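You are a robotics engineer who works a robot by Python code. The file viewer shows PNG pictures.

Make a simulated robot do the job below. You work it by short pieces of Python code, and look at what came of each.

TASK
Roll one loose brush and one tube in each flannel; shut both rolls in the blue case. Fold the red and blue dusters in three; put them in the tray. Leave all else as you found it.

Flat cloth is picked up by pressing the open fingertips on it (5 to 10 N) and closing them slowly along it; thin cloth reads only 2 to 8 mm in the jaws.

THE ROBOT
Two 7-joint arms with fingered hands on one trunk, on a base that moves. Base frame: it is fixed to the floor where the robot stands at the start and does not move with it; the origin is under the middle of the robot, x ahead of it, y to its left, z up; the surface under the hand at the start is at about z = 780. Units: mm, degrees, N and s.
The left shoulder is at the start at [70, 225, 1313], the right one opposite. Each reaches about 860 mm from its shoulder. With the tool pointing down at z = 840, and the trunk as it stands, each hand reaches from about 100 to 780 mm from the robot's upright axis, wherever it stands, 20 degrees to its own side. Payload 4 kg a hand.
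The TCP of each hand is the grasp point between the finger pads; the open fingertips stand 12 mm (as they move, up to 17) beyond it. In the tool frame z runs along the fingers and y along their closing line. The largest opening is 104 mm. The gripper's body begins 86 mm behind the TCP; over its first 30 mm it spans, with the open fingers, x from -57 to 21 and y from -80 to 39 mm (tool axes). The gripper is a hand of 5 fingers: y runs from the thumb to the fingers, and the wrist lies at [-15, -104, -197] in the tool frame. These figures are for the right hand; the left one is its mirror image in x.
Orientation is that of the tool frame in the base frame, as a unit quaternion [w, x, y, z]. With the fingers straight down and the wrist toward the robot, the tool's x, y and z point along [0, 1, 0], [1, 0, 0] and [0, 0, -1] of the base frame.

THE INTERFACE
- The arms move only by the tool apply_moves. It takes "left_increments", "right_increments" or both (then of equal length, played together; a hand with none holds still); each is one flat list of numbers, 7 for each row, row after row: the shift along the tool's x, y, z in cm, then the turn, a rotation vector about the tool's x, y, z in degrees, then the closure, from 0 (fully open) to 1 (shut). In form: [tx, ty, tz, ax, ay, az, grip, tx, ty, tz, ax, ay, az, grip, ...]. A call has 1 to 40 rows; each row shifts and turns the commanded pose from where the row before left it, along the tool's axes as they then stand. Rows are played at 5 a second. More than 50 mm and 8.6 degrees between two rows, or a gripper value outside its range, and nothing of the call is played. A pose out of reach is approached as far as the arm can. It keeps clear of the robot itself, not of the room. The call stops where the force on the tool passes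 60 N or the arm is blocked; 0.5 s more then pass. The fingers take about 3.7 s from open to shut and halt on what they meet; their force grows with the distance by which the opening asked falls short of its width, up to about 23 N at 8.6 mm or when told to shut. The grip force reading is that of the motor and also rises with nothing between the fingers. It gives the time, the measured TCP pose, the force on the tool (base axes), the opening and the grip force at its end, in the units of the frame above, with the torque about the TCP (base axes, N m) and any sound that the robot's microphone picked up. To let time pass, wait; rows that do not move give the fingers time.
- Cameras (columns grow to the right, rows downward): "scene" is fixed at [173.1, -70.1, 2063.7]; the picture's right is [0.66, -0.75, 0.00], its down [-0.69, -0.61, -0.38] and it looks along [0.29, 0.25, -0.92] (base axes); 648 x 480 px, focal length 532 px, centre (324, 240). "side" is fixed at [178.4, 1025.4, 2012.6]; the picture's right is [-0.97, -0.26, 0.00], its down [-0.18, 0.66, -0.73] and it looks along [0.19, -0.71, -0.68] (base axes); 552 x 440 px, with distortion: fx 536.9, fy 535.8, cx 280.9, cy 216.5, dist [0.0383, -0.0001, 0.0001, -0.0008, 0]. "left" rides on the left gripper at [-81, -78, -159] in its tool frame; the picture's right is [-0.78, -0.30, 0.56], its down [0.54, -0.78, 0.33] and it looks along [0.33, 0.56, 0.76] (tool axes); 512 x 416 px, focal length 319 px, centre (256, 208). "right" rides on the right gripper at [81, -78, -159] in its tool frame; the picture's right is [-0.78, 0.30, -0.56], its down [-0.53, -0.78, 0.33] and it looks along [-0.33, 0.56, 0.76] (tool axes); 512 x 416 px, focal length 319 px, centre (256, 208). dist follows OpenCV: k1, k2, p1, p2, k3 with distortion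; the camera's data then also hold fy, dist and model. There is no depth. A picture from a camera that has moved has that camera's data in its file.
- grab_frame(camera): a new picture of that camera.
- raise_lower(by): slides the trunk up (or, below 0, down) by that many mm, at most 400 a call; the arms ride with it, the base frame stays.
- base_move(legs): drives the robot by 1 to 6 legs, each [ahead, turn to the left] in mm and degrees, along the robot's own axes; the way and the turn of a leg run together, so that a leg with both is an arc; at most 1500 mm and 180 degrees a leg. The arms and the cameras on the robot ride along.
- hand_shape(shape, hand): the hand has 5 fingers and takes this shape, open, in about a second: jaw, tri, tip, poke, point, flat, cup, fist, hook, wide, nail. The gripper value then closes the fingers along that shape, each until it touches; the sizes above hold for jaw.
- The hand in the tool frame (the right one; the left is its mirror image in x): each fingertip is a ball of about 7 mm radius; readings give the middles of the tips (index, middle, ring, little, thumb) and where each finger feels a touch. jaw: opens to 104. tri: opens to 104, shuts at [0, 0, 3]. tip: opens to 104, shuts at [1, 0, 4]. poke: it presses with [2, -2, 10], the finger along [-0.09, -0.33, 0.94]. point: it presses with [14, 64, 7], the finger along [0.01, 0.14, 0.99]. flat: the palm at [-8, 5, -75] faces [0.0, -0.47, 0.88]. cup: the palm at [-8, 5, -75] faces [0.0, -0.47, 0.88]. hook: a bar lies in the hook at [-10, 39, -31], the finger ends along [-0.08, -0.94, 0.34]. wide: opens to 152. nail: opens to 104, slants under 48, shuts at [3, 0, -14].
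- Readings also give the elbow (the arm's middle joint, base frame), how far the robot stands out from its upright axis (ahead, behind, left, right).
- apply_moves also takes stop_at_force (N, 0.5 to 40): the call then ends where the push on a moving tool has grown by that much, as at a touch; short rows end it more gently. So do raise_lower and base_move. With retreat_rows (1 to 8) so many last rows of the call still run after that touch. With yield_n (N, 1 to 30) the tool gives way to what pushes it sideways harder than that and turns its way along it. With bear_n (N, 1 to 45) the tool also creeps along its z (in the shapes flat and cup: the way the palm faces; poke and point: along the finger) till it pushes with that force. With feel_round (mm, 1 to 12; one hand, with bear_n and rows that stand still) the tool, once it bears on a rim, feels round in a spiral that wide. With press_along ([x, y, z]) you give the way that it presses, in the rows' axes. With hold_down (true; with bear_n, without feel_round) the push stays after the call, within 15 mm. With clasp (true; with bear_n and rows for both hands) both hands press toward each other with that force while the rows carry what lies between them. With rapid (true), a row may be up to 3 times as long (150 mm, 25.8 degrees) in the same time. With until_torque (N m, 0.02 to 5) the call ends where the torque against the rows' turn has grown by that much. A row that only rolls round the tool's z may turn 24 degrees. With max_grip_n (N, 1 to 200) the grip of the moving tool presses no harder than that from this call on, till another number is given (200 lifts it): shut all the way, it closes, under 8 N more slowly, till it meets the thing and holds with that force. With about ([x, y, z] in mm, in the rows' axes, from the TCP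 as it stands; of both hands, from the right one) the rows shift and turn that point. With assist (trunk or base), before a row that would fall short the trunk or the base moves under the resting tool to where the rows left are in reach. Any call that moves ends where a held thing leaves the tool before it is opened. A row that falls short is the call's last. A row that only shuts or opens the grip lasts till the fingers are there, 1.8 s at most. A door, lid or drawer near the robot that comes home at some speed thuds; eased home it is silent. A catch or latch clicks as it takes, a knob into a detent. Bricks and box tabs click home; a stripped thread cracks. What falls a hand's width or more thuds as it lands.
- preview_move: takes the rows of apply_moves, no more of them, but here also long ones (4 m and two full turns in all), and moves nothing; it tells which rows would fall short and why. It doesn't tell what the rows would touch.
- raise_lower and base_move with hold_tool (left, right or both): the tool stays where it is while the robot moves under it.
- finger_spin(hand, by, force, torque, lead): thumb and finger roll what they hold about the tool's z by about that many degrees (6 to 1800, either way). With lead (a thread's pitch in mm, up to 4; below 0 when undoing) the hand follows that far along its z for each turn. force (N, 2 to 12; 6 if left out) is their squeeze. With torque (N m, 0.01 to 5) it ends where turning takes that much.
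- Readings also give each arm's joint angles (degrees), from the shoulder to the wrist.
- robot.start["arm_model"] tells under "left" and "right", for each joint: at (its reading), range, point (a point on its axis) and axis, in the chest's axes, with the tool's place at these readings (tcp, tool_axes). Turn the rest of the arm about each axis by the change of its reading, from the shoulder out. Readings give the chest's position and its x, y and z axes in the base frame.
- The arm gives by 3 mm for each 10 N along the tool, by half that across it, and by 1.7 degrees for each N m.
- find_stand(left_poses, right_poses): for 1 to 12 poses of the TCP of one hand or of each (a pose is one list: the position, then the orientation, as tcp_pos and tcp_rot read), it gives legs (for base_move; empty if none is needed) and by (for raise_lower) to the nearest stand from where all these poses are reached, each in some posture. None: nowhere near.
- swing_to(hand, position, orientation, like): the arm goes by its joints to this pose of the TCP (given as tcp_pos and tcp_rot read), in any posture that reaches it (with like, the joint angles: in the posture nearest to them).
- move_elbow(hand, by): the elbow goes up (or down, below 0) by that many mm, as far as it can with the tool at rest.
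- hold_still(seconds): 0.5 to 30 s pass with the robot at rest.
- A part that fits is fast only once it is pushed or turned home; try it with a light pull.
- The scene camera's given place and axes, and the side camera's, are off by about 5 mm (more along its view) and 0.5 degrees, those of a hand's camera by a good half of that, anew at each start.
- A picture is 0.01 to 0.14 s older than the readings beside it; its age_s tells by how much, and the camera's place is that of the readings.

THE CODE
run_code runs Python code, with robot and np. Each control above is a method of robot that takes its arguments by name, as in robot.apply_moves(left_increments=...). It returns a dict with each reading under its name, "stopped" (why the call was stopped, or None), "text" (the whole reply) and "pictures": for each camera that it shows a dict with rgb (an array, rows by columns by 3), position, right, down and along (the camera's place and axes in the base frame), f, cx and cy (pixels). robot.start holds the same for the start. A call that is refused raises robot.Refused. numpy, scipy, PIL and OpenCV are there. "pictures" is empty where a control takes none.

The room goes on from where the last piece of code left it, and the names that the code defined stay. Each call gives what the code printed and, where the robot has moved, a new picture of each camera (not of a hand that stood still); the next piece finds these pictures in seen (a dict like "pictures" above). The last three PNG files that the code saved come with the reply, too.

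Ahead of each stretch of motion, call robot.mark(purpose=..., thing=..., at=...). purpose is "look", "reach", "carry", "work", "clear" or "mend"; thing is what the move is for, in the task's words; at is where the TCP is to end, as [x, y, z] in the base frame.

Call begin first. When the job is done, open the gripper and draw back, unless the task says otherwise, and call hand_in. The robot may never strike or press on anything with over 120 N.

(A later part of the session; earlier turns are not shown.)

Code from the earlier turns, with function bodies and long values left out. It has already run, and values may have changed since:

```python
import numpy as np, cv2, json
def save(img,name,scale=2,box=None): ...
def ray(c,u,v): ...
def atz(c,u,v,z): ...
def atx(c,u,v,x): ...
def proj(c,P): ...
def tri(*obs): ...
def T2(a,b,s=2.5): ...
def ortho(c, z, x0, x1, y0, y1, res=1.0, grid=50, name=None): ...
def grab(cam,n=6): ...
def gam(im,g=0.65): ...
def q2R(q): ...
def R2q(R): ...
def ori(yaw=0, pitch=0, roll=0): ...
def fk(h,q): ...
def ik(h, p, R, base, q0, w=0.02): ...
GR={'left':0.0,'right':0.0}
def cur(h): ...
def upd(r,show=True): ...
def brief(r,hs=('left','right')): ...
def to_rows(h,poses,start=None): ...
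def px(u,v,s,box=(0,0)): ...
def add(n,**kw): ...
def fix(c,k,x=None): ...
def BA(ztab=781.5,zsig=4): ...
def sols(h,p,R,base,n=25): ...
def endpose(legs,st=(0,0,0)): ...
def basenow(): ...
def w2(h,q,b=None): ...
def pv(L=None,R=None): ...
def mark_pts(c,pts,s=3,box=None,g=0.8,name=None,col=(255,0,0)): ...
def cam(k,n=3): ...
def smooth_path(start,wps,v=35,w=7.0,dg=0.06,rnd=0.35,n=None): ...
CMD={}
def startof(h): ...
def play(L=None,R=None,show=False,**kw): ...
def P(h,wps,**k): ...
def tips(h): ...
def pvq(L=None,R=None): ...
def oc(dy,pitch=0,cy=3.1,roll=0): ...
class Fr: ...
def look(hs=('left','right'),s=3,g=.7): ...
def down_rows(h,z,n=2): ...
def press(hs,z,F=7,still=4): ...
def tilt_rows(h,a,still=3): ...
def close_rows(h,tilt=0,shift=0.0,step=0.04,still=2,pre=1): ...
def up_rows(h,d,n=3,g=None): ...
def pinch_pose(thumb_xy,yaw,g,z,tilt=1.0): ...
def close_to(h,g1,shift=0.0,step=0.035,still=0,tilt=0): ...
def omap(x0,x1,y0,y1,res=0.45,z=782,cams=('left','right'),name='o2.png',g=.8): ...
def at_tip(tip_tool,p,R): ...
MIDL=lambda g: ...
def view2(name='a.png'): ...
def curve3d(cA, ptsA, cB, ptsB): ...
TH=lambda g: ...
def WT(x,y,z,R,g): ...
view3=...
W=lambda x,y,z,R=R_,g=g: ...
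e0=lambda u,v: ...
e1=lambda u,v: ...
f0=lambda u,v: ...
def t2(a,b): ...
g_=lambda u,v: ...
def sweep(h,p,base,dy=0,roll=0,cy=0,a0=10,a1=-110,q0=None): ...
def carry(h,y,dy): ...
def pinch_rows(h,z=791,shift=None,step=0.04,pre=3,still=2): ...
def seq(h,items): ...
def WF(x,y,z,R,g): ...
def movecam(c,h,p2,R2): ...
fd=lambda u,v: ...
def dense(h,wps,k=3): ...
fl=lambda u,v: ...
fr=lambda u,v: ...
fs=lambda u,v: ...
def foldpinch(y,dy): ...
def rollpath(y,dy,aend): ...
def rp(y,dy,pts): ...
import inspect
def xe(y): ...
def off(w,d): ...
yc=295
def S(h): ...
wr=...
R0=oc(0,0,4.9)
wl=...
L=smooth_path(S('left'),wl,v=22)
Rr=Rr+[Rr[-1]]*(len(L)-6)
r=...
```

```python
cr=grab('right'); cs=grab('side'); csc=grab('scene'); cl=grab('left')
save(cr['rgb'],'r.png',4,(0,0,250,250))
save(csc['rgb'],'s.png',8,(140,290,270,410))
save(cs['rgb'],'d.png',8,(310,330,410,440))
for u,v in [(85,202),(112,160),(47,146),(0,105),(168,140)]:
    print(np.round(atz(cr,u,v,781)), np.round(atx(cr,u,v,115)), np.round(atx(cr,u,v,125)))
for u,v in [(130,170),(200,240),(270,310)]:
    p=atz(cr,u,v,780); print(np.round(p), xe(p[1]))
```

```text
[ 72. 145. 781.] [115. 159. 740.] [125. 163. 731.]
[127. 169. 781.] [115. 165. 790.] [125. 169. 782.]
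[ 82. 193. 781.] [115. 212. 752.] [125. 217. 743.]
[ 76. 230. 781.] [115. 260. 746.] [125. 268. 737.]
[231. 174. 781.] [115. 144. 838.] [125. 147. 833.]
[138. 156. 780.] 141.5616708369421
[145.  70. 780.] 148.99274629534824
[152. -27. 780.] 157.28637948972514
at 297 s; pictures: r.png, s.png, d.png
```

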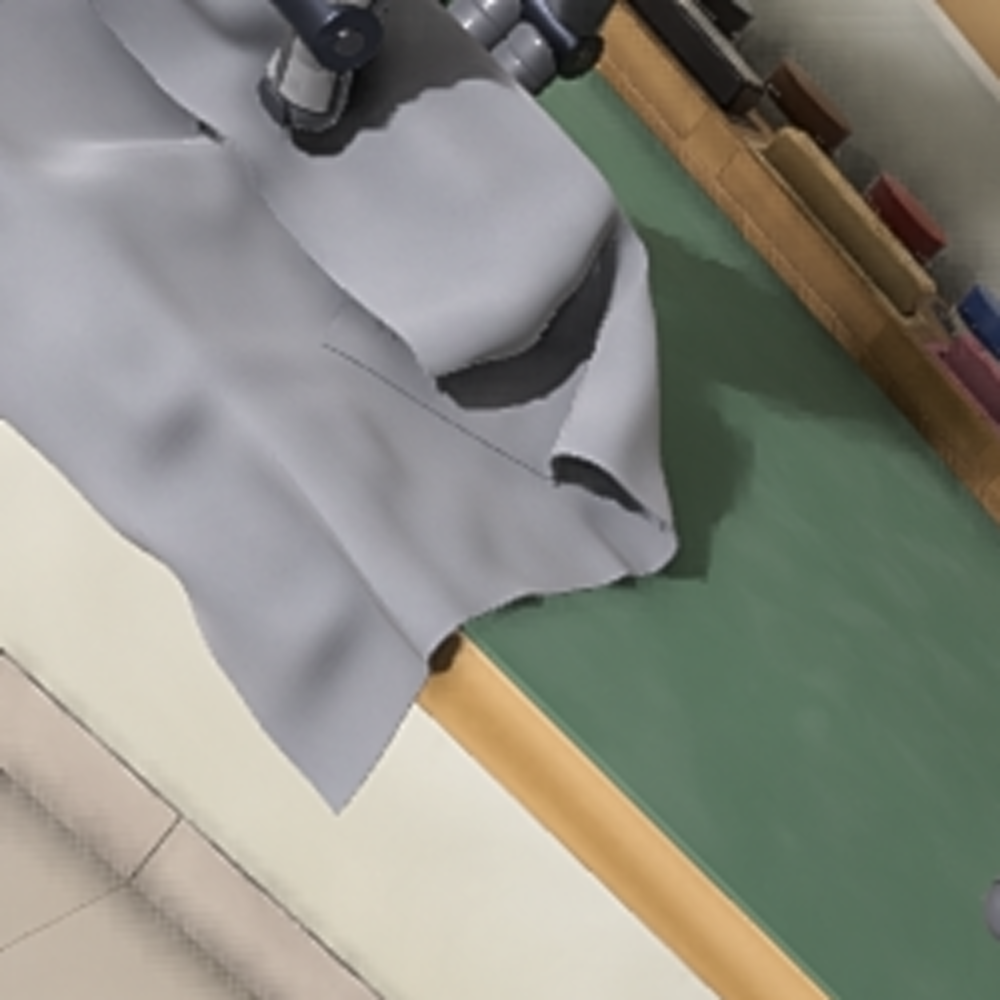

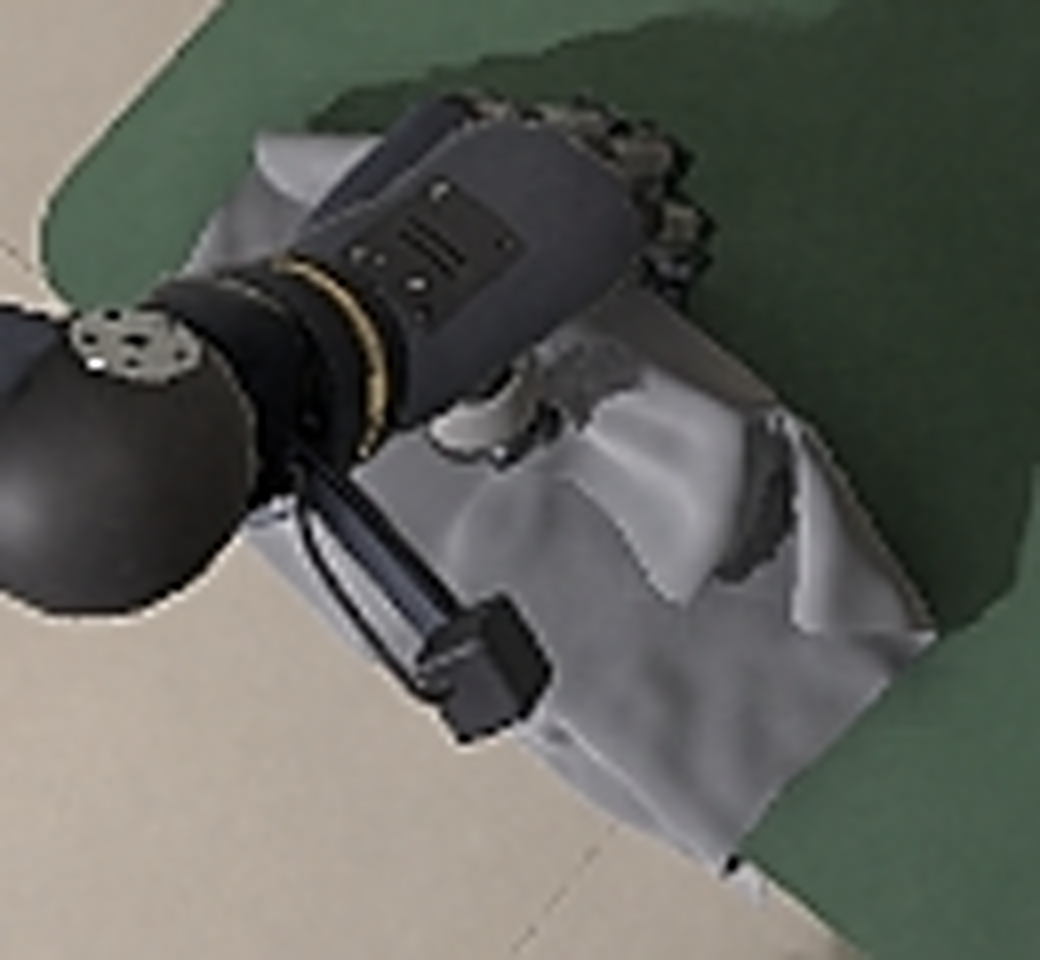

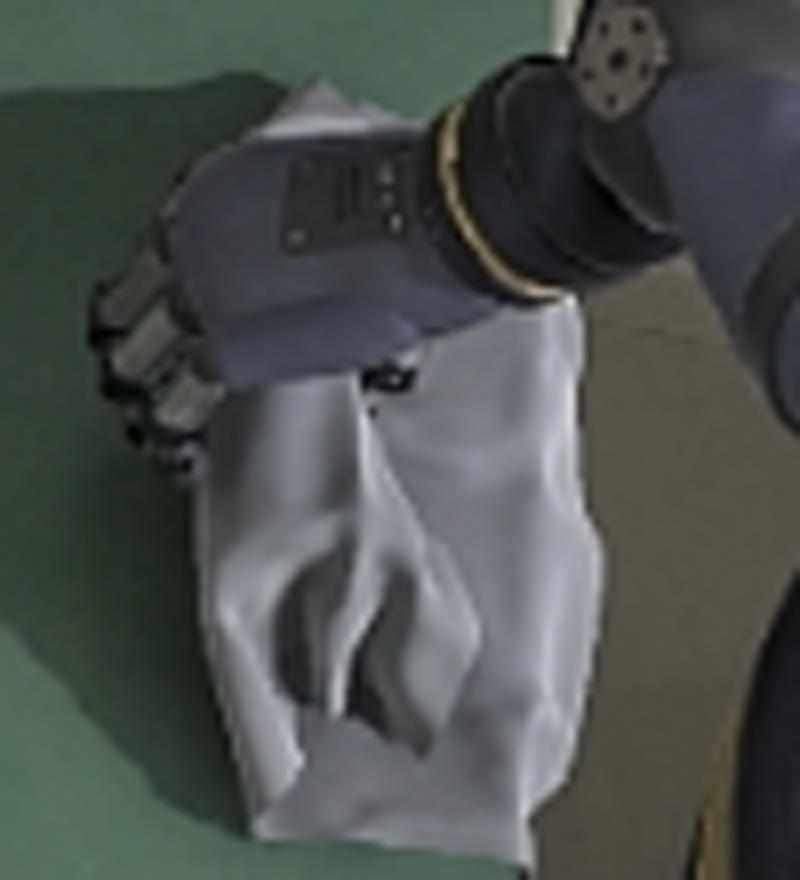

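```python
wl=[(np.array([228,304.5,803.]),R0,0.8),(np.array([234,305,796.5]),R0,0.8)]
L=smooth_path(S('left'),wl,v=8)
robot.mark(purpose='work', thing='grey flannel with brush and tube', at=[234,305,796.5])
r=play(L+[L[-1]],None)
cr=grab('right'); cs=grab('side'); csc=grab('scene'); cl=grab('left')
save(cr['rgb'],'r.png',4,(0,0,250,250))
save(csc['rgb'],'s.png',8,(140,290,270,410))
save(cs['rgb'],'d.png',8,(310,330,410,440))
```

```text
t 298.3 stopped None
  left [234.7, 305.0, 796.3] F [-2.2, 1.4, 1.7] gap 35.1 gf 8.0 q [41.1, 42.0, -82.1, 94.4, 11.8, -54.1, 77.8]
   err left [ 0.7  0.  -0.2] 0.3
    ['left_touch: [[-5.4, 17.6, 3.1], -, -, -, [0.5, -20.1, 1.9]]', "left joints allow a turn about the tool's z of: [60.0, -160.0]"]
at 298 s; pictures: scene, left, side, r.png, s.png, d.png
```

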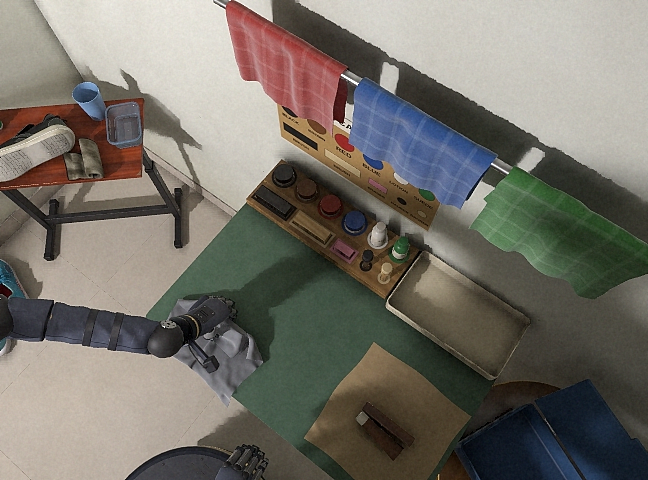

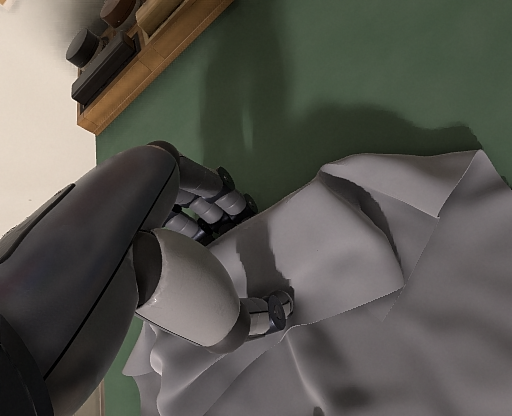

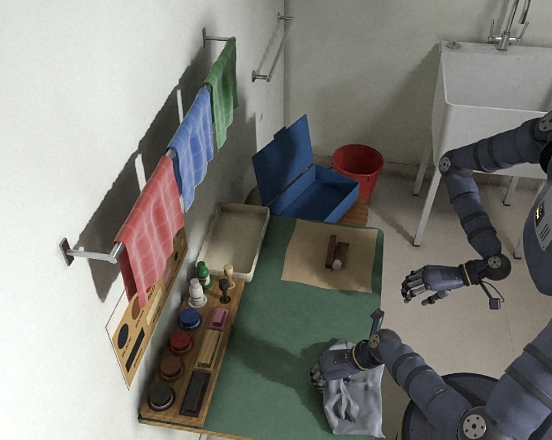

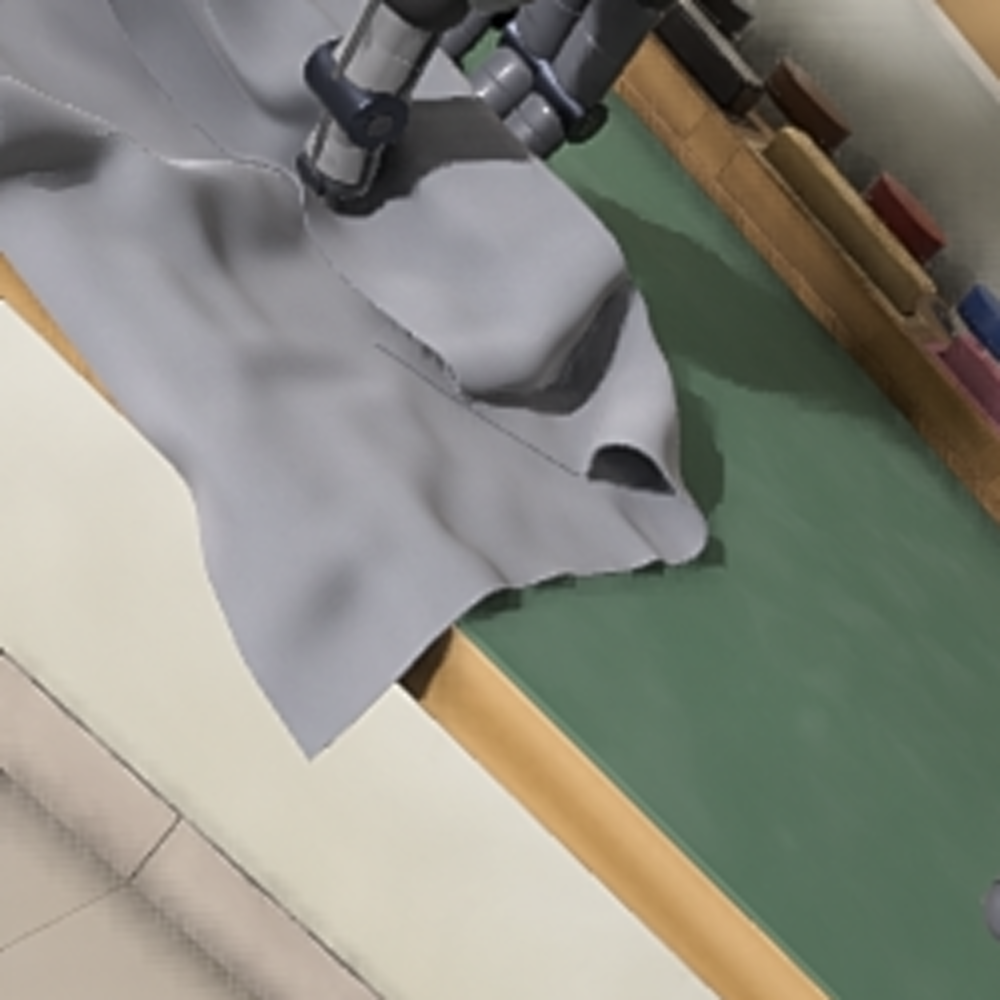

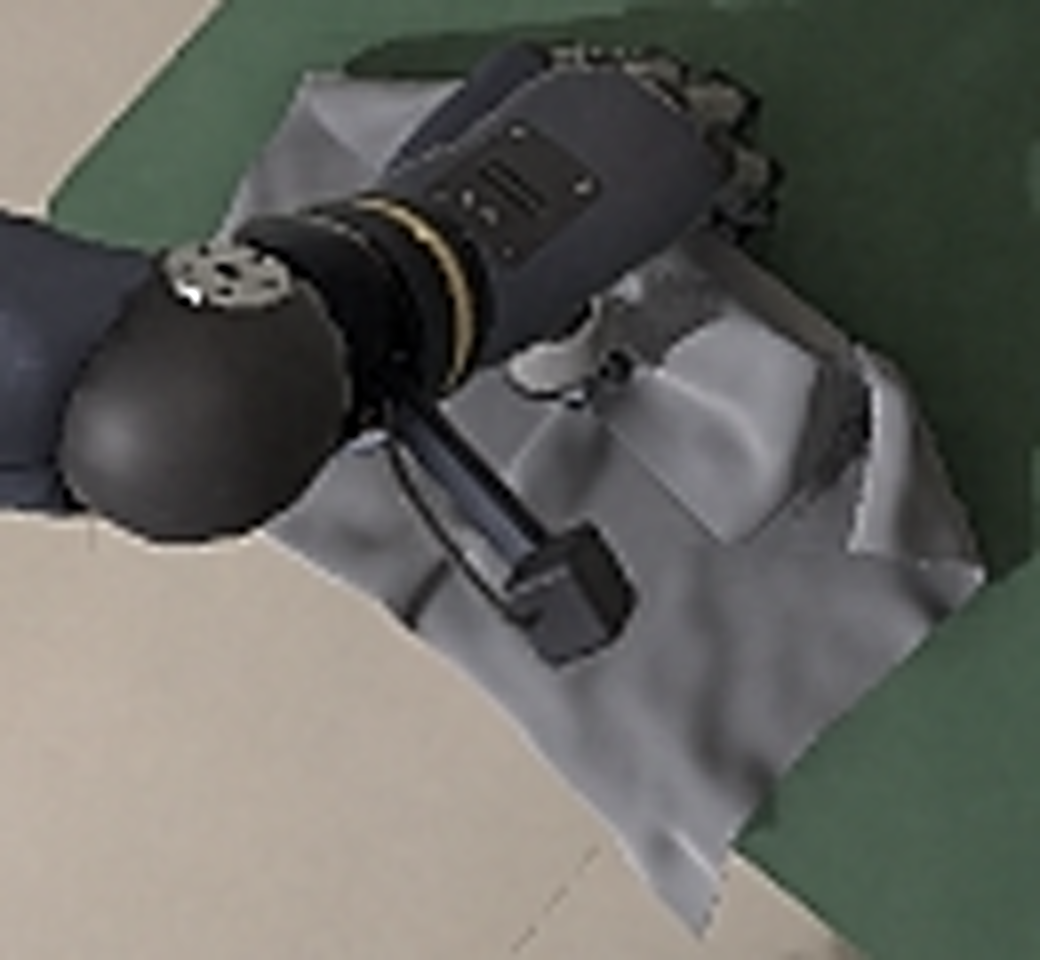

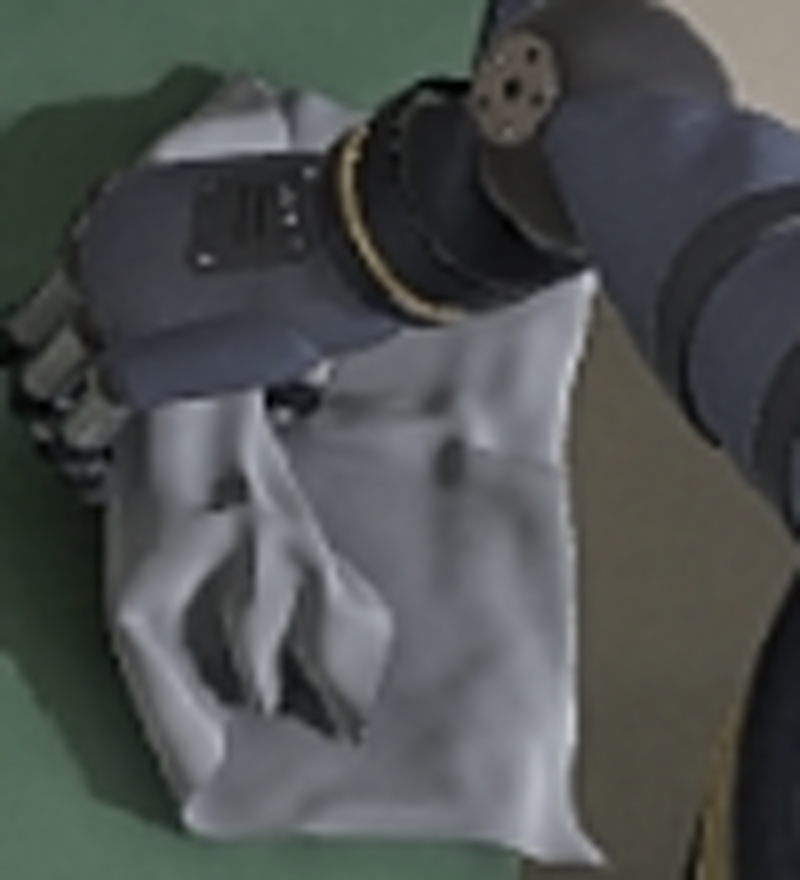

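```python
print(tri((cr,310/4,762/4),(csc,140+702/8,290+938/8)), tri((cs,310+605/8,330+865/8),(cs,310+605/8,330+865/8)) if False else atz(cs,310+605/8,330+865/8,780), atz(cs,310+570/8,330+750/8,782))
robot.mark(purpose='clear', thing='grey flannel', at=[234,305,850])
r=play([(np.array([234,305,795.]),R0,0.8),(np.array([234,305,795.]),R0,0.66),(np.array([234,305,795.]),R0,0.54),(np.array([234,305,796.]),R0,0.53)],None,max_grip_n=200)
TH=42
RL=oc(-10,TH,4.9); RR=oc(10,TH,4.9)
wl=[(np.array([232,305,850.]),R0,0.53),(np.array([150,370,865.]),oc(-6,22,4.9),0.55),WT(xe(400)-68,396,790,RL,0.55)]
wr=[WT(xe(190)-72,186,790,RR,0.55)]
L=smooth_path(S('left'),wl,v=28)
Rr=smooth_path(S('right'),wr,n=8); Rr=[S('right')]*(len(L)-8)+Rr
if pvq(L,Rr):
    robot.mark(purpose='reach', thing='corners of the grey flannel', at=[float(x) for x in wl[-1][0]])
    r=play(L,Rr)
view3()
```

```text
(array([112.7, 175. , 745.3]), [5.3, 5.3]) [ 89.7 413.2 780. ] [103.8 382.4 782. ]
t 300.2 stopped None
  left [235.0, 305.0, 795.3] F [-1.1, 1.8, 1.5] gap 48.1 gf 0.1 q [41.0, 41.9, -82.1, 94.2, 11.6, -54.0, 77.9]
   err left [ 1.   0.  -0.7] 0.3
    ["left joints allow a turn about the tool's z of: [60.0, -160.0]"]
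Traceback (most recent call last):
  File "code130", line 6, in <module>
    wl=[(np.array([232,305,850.]),R0,0.53),(np.array([150,370,865.]),oc(-6,22,4.9),0.55),WT(xe(400)-68,396,790,RL,0.55)]
                                                                                         ~~^^^^^^^^^^^^^^^^^^^^^^^^^^^^
  File "code45", line 3, in WT
    def WT(x,y,z,R,g): return (at_tip(TH(g),(x,y,z),R),R,g)
                                      ~~^^^
TypeError: 'int' object is not callable
at 300 s; pictures: scene, left, side
```

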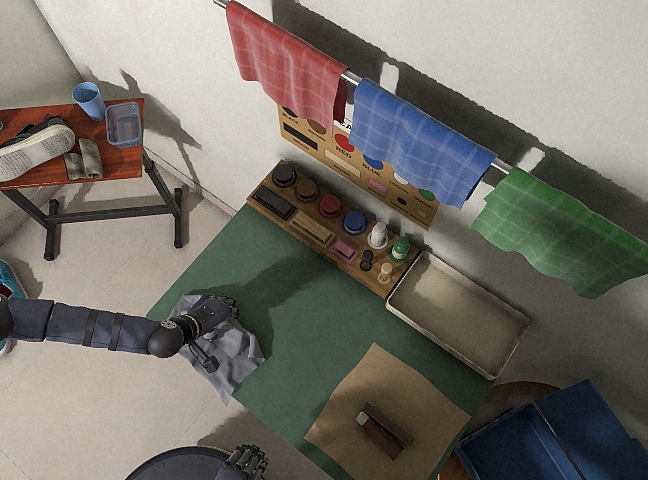

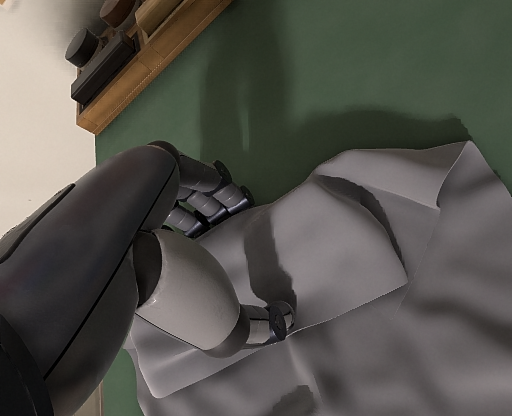

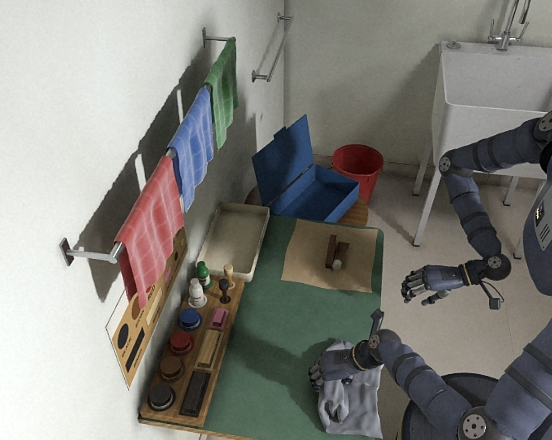

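```python
def TH(g): return np.array([0,-(8+52*(1-g)),2.4])
PIT=42
RL=oc(-10,PIT,4.9); RR=oc(10,PIT,4.9)
wl=[(np.array([232,305,850.]),R0,0.53),(np.array([150,365,865.]),oc(-6,22,4.9),0.55),WT(xe(390)-70,388,790,RL,0.55)]
wr=[WT(xe(195)-75,190,790,RR,0.55)]
L=smooth_path(S('left'),wl,v=28)
Rr=smooth_path(S('right'),wr,n=8); Rr=[S('right')]*(len(L)-8)+Rr
if pvq(L,Rr):
    robot.mark(purpose='reach', thing='corners of the grey flannel', at=[float(x) for x in wl[-1][0]])
    r=play(L,Rr)
view3()
```

```text
PREVIEW 11 every row is in reach
t 302.9 stopped None
  left [73.7, 383.7, 811.4] F [0.4, 1.1, -1.4] gap 47.3 gf 0.1 q [7.8, 59.1, -86.3, 101.5, -79.5, -69.1, 128.7]
  right [85.2, 197.3, 812.1] F [-1.6, 1.0, 1.7] gap 45.8 gf 0.0 q [26.6, 3.7, -111.3, 82.0, -51.9, -92.7, 103.8]
   err left [ 0.5 -0.7 -1.1] 0.2
   err right [ 1.1  0.  -0.4] 0.2
    ["left joints allow a turn about the tool's z of: [90.0, -200.0]", "right joints allow a turn about the tool's z of: [40.0, -140.0]"]
at 303 s; pictures: scene, right, left, side, a.png
```

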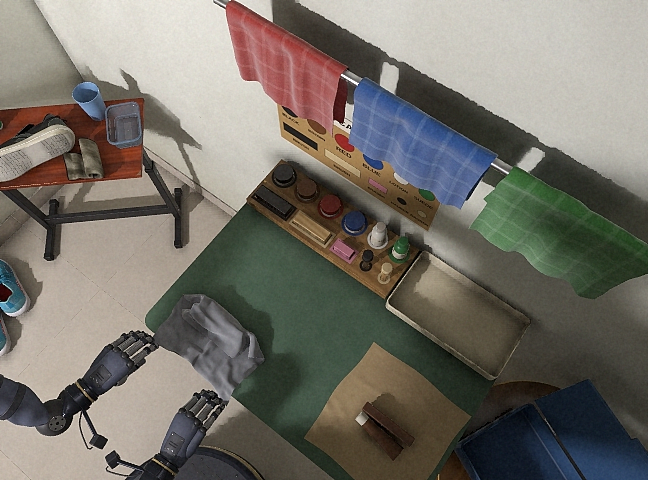

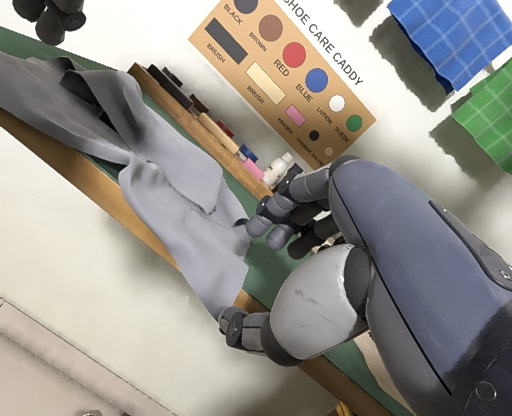

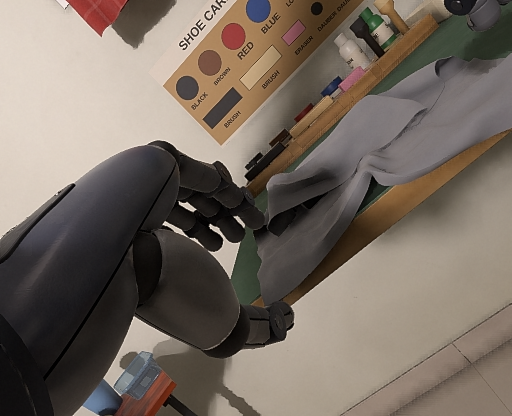

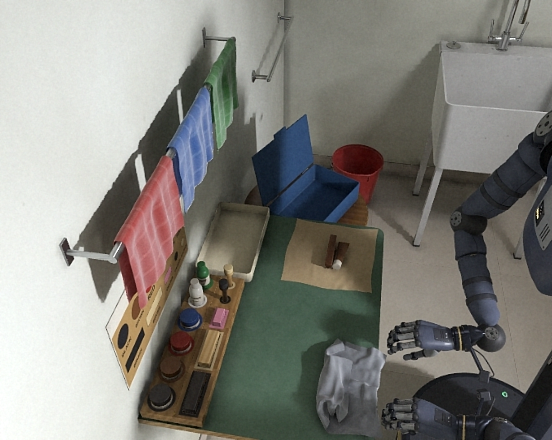

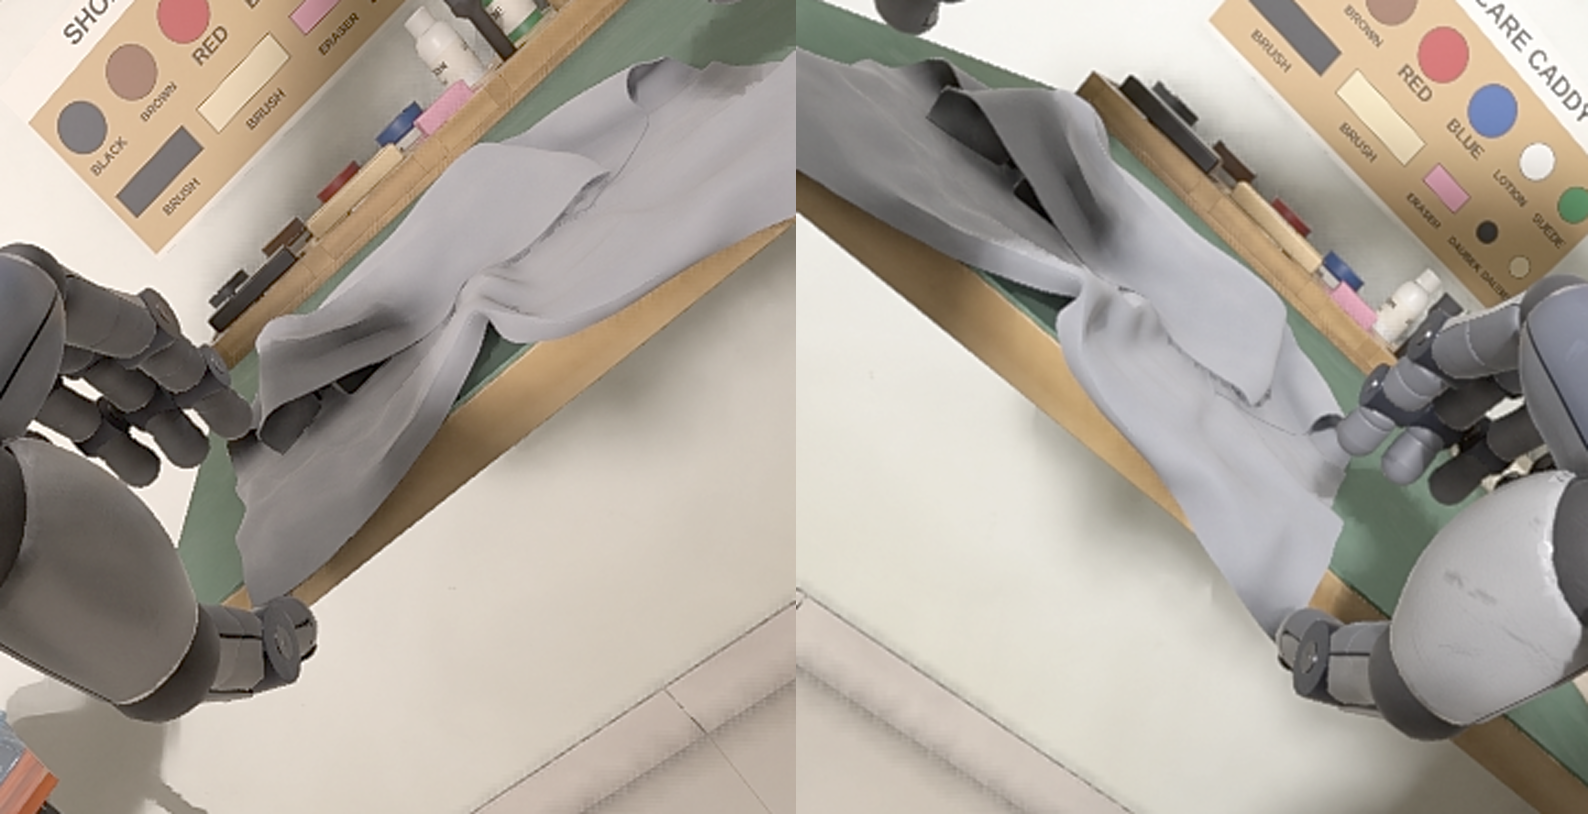

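```python
cr=grab('right'); cs=grab('side'); csc=grab('scene'); cl=grab('left')
save(csc['rgb'],'s.png',8,(140,285,280,415))
save(cs['rgb'],'d.png',8,(300,330,410,440))
a=gam(cl['rgb'],0.7) if True else None
from PIL import Image
A=Image.fromarray(np.uint8(a[40:340,212:512])).resize((900,900),Image.BICUBIC)
B=Image.fromarray(np.uint8(cr['rgb'][40:340,0:300])).resize((900,900),Image.BICUBIC)
W_=Image.new('RGB',(1800,900)); W_.paste(A,(0,0)); W_.paste(B,(900,0)); W_.save('lr.png')
print(cl['position'],cr['position'])
```

```text
[-93.9 304.1 867.4] [-94.1 247.6 869.3]
at 303 s; pictures: s.png, d.png, lr.png
```

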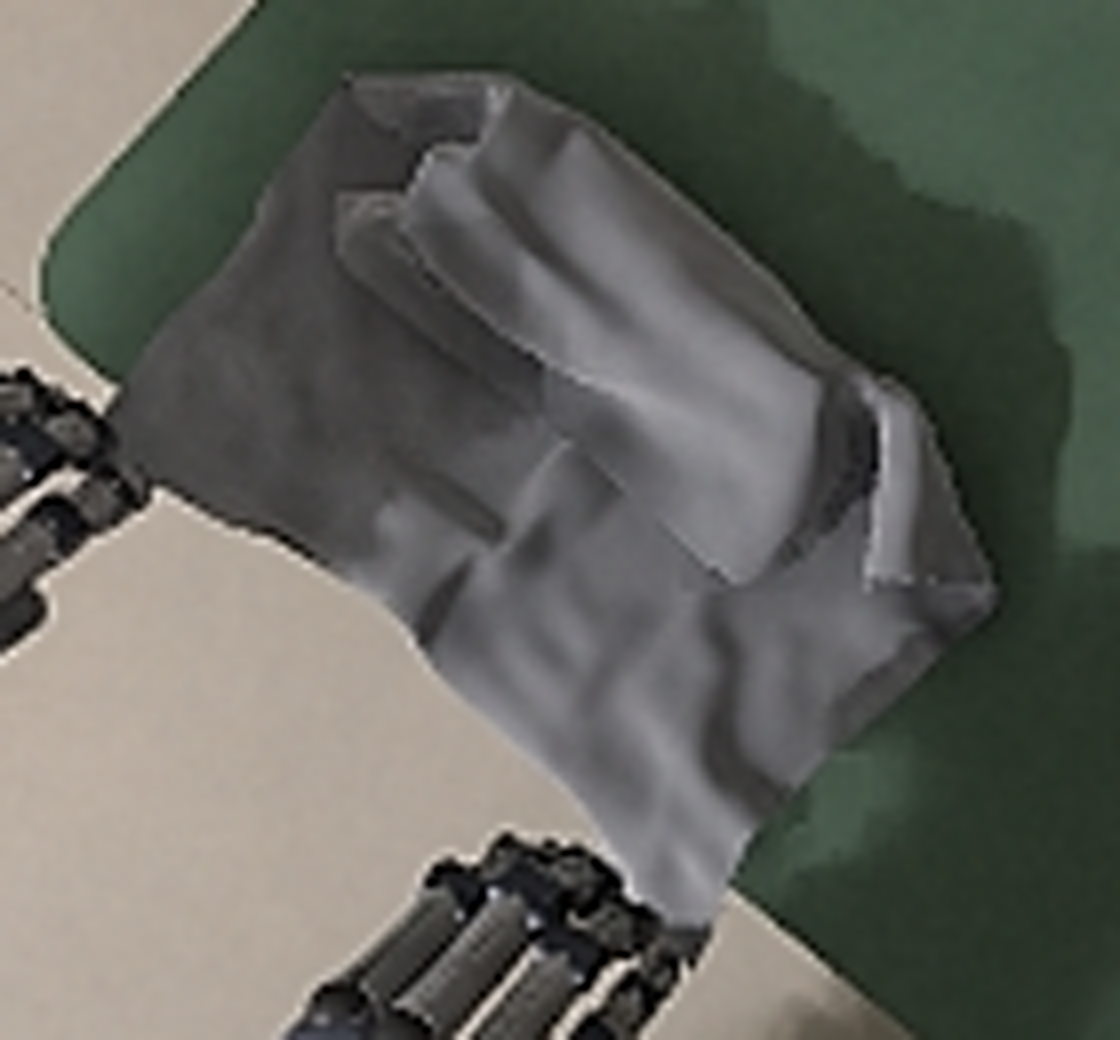

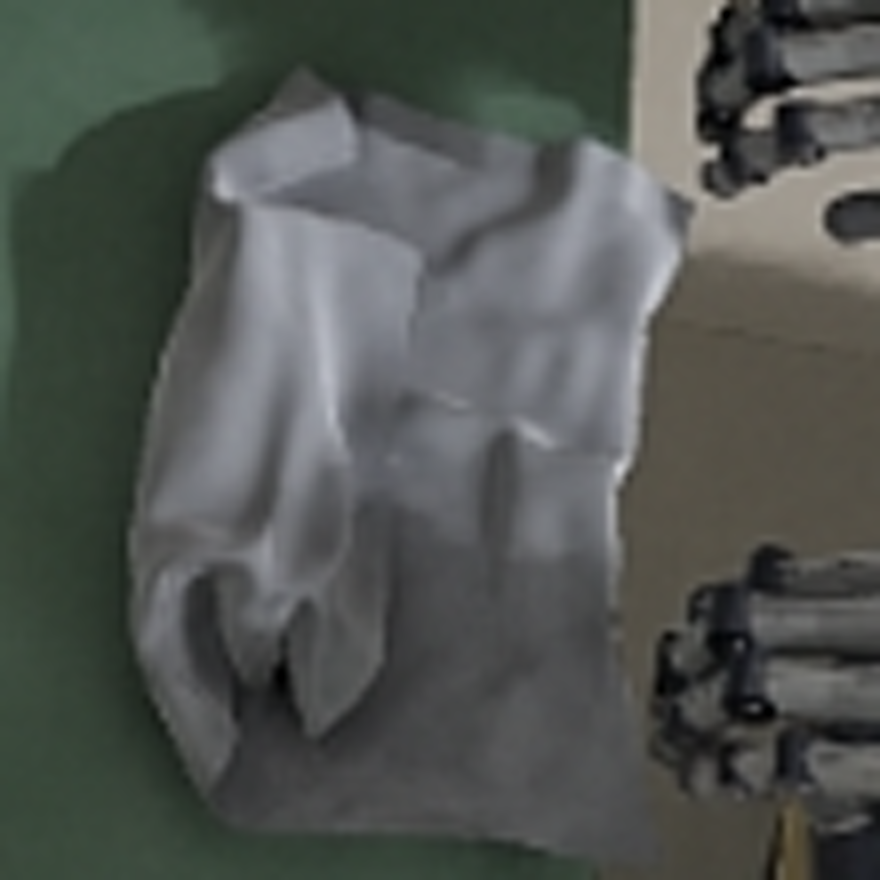

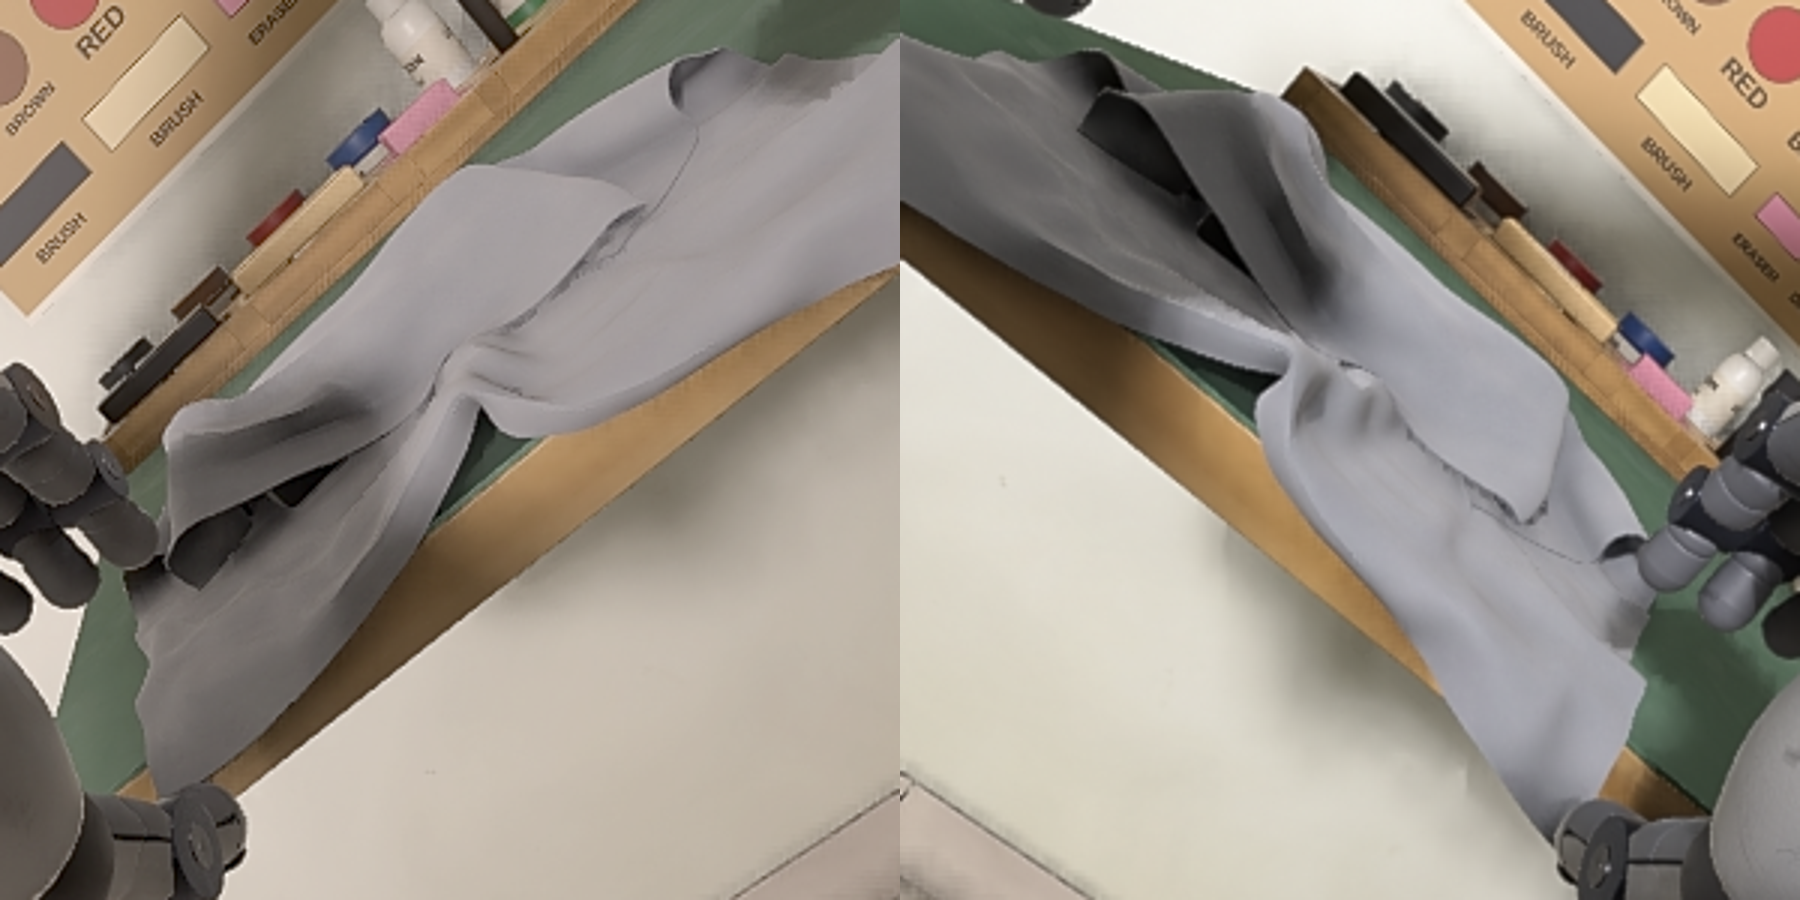

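```python
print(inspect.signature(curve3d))
pr=[((u-900)/3,v/3+40) for u,v in [(1256,415),(1290,500),(1350,570),(1400,625),(1440,700),(1500,790),(1545,845)]]
ps=[(300+u/8,330+v/8) for u,v in [(612,500),(635,440),(640,380),(650,320),(680,260),(695,205)]]
print(np.round(curve3d(cr,pr,cs,ps),0) if False else curve3d(cr,pr,cs,ps))
pl=[(u/3+212,v/3+40) for u,v in [(478,405),(440,510),(380,600),(330,665),(270,720),(210,780)]]
ps=[(300+u/8,330+v/8) for u,v in [(612,480),(612,600),(630,700),(650,790),(665,865)]]
print(curve3d(cl,pl,cs,ps))
# table edge: top boundary & bottom boundary
for c,u,v in [(cl,440/3+212,520/3+40),(cl,540/3+212,440/3+40),(cl,110/3+212,790/3+40),(cr,(1150-900)/3,340/3+40),(cr,(1250-900)/3,430/3+40),(cr,(1700-900)/3,803/3+40)]:
    p=atz(c,u,v,780); print(np.round(p),round(xe(p[1])))
for c,u,v in [(cl,500/3+212,590/3+40),(cl,260/3+212,785/3+40),(cr,(1200-900)/3,498/3+40)]:
    print(np.round(atx(c,u,v,126)))
print(tips('left'),tips('right'))
```

```text
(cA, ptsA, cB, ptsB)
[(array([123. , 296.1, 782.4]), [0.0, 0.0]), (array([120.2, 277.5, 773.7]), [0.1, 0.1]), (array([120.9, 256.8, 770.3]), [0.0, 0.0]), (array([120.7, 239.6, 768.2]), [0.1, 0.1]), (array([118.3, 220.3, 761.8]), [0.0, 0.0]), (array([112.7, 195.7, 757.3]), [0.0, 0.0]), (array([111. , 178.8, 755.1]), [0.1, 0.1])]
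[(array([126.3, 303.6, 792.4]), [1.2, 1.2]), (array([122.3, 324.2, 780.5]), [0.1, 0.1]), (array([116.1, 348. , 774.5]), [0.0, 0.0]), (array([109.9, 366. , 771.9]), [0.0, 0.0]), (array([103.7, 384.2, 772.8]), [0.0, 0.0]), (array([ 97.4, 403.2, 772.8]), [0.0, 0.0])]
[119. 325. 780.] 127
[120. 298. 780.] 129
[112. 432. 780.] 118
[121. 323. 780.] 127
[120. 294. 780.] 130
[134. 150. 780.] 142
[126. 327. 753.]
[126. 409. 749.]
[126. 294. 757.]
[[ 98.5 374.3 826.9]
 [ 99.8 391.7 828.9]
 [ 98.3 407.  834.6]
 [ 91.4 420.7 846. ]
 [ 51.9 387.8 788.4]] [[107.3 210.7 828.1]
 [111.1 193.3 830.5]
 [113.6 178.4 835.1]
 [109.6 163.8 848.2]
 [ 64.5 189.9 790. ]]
at 303 s; pictures: none, as the robot has not moved
```

```python
for u,v in [(735,888),(900,1030),(112,388)]:
    p=atz(csc,140+u/8,285+v/8,780); print(np.round(p,1),round(xe(p[1]),1))
for u,v in [(635,50),(632,140),(595,870)]:
    p=atz(cs,300+u/8,330+v/8,780); print(np.round(p,1),round(xe(p[1]),1))
for z in (776,778,780,782):
    print(z,[np.round(atz(c,u,v,z)[:2],0).tolist() for c,u,v in [(cl,440/3+212,520/3+40),(cl,110/3+212,790/3+40),(cr,(1700-900)/3,803/3+40)]])
```

```text
[137.3 184.5 780. ] 139.1
[140.9 120.9 780. ] 144.6
[115.5 431.1 780. ] 117.9
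[138.5 137.3 780. ] 143.2
[135. 173. 780.] 140.1
[114.7 421.5 780. ] 118.8
776 [[128.0, 326.0], [121.0, 438.0], [144.0, 146.0]]
778 [[124.0, 326.0], [116.0, 435.0], [139.0, 148.0]]
780 [[119.0, 325.0], [112.0, 432.0], [134.0, 150.0]]
782 [[114.0, 325.0], [107.0, 429.0], [129.0, 152.0]]
at 303 s; pictures: none, as the robot has not moved
```

```python
wl=[WT(68,398,752,RL,0.3),WT(106.5,402,752,RL,0.27)]
wr=[WT(78,191,738,RR,0.28),WT(124,195,739,RR,0.24)]
L=smooth_path(S('left'),wl,n=8); Rr=smooth_path(S('right'),wr,n=8)
if pvq(L,Rr):
    robot.mark(purpose='reach', thing='corners of the grey flannel', at=[float(x) for x in wl[-1][0]])
    r=play(L,Rr)
print(tips('left'),tips('right'))
view3()
```

```text
PREVIEW 8 every row is in reach
t 305.0 stopped None
  left [140.1, 396.4, 783.1] F [0.6, 0.5, -0.7] gap 75.7 gf 0.0 q [14.7, 53.6, -85.2, 90.0, -77.3, -61.5, 133.5]
  right [157.1, 205.3, 771.8] F [-2.1, 2.5, 1.1] gap 78.3 gf 0.1 q [29.4, -0.2, -108.7, 65.4, -49.3, -81.0, 112.3]
   err left [ 1.  -0.4 -1. ] 0.3
   err right [ 0.8 -0.8 -0.3] 0.2
    ["left joints allow a turn about the tool's z of: [270.0, -210.0]", "right joints allow a turn about the tool's z of: [20.0, -120.0]"]
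[[176.2 386.2 808.7]
 [176.1 403.5 810.3]
 [174.8 419.2 815.4]
 [166.6 432.6 828. ]
 [108.4 402.  751. ]] [[191.  221.8 797.6]
 [194.9 205.4 800. ]
 [196.6 189.4 806.6]
 [191.  174.5 819. ]
 [124.6 193.8 738.1]]
at 305 s; pictures: scene, right, left, side, a.png
```

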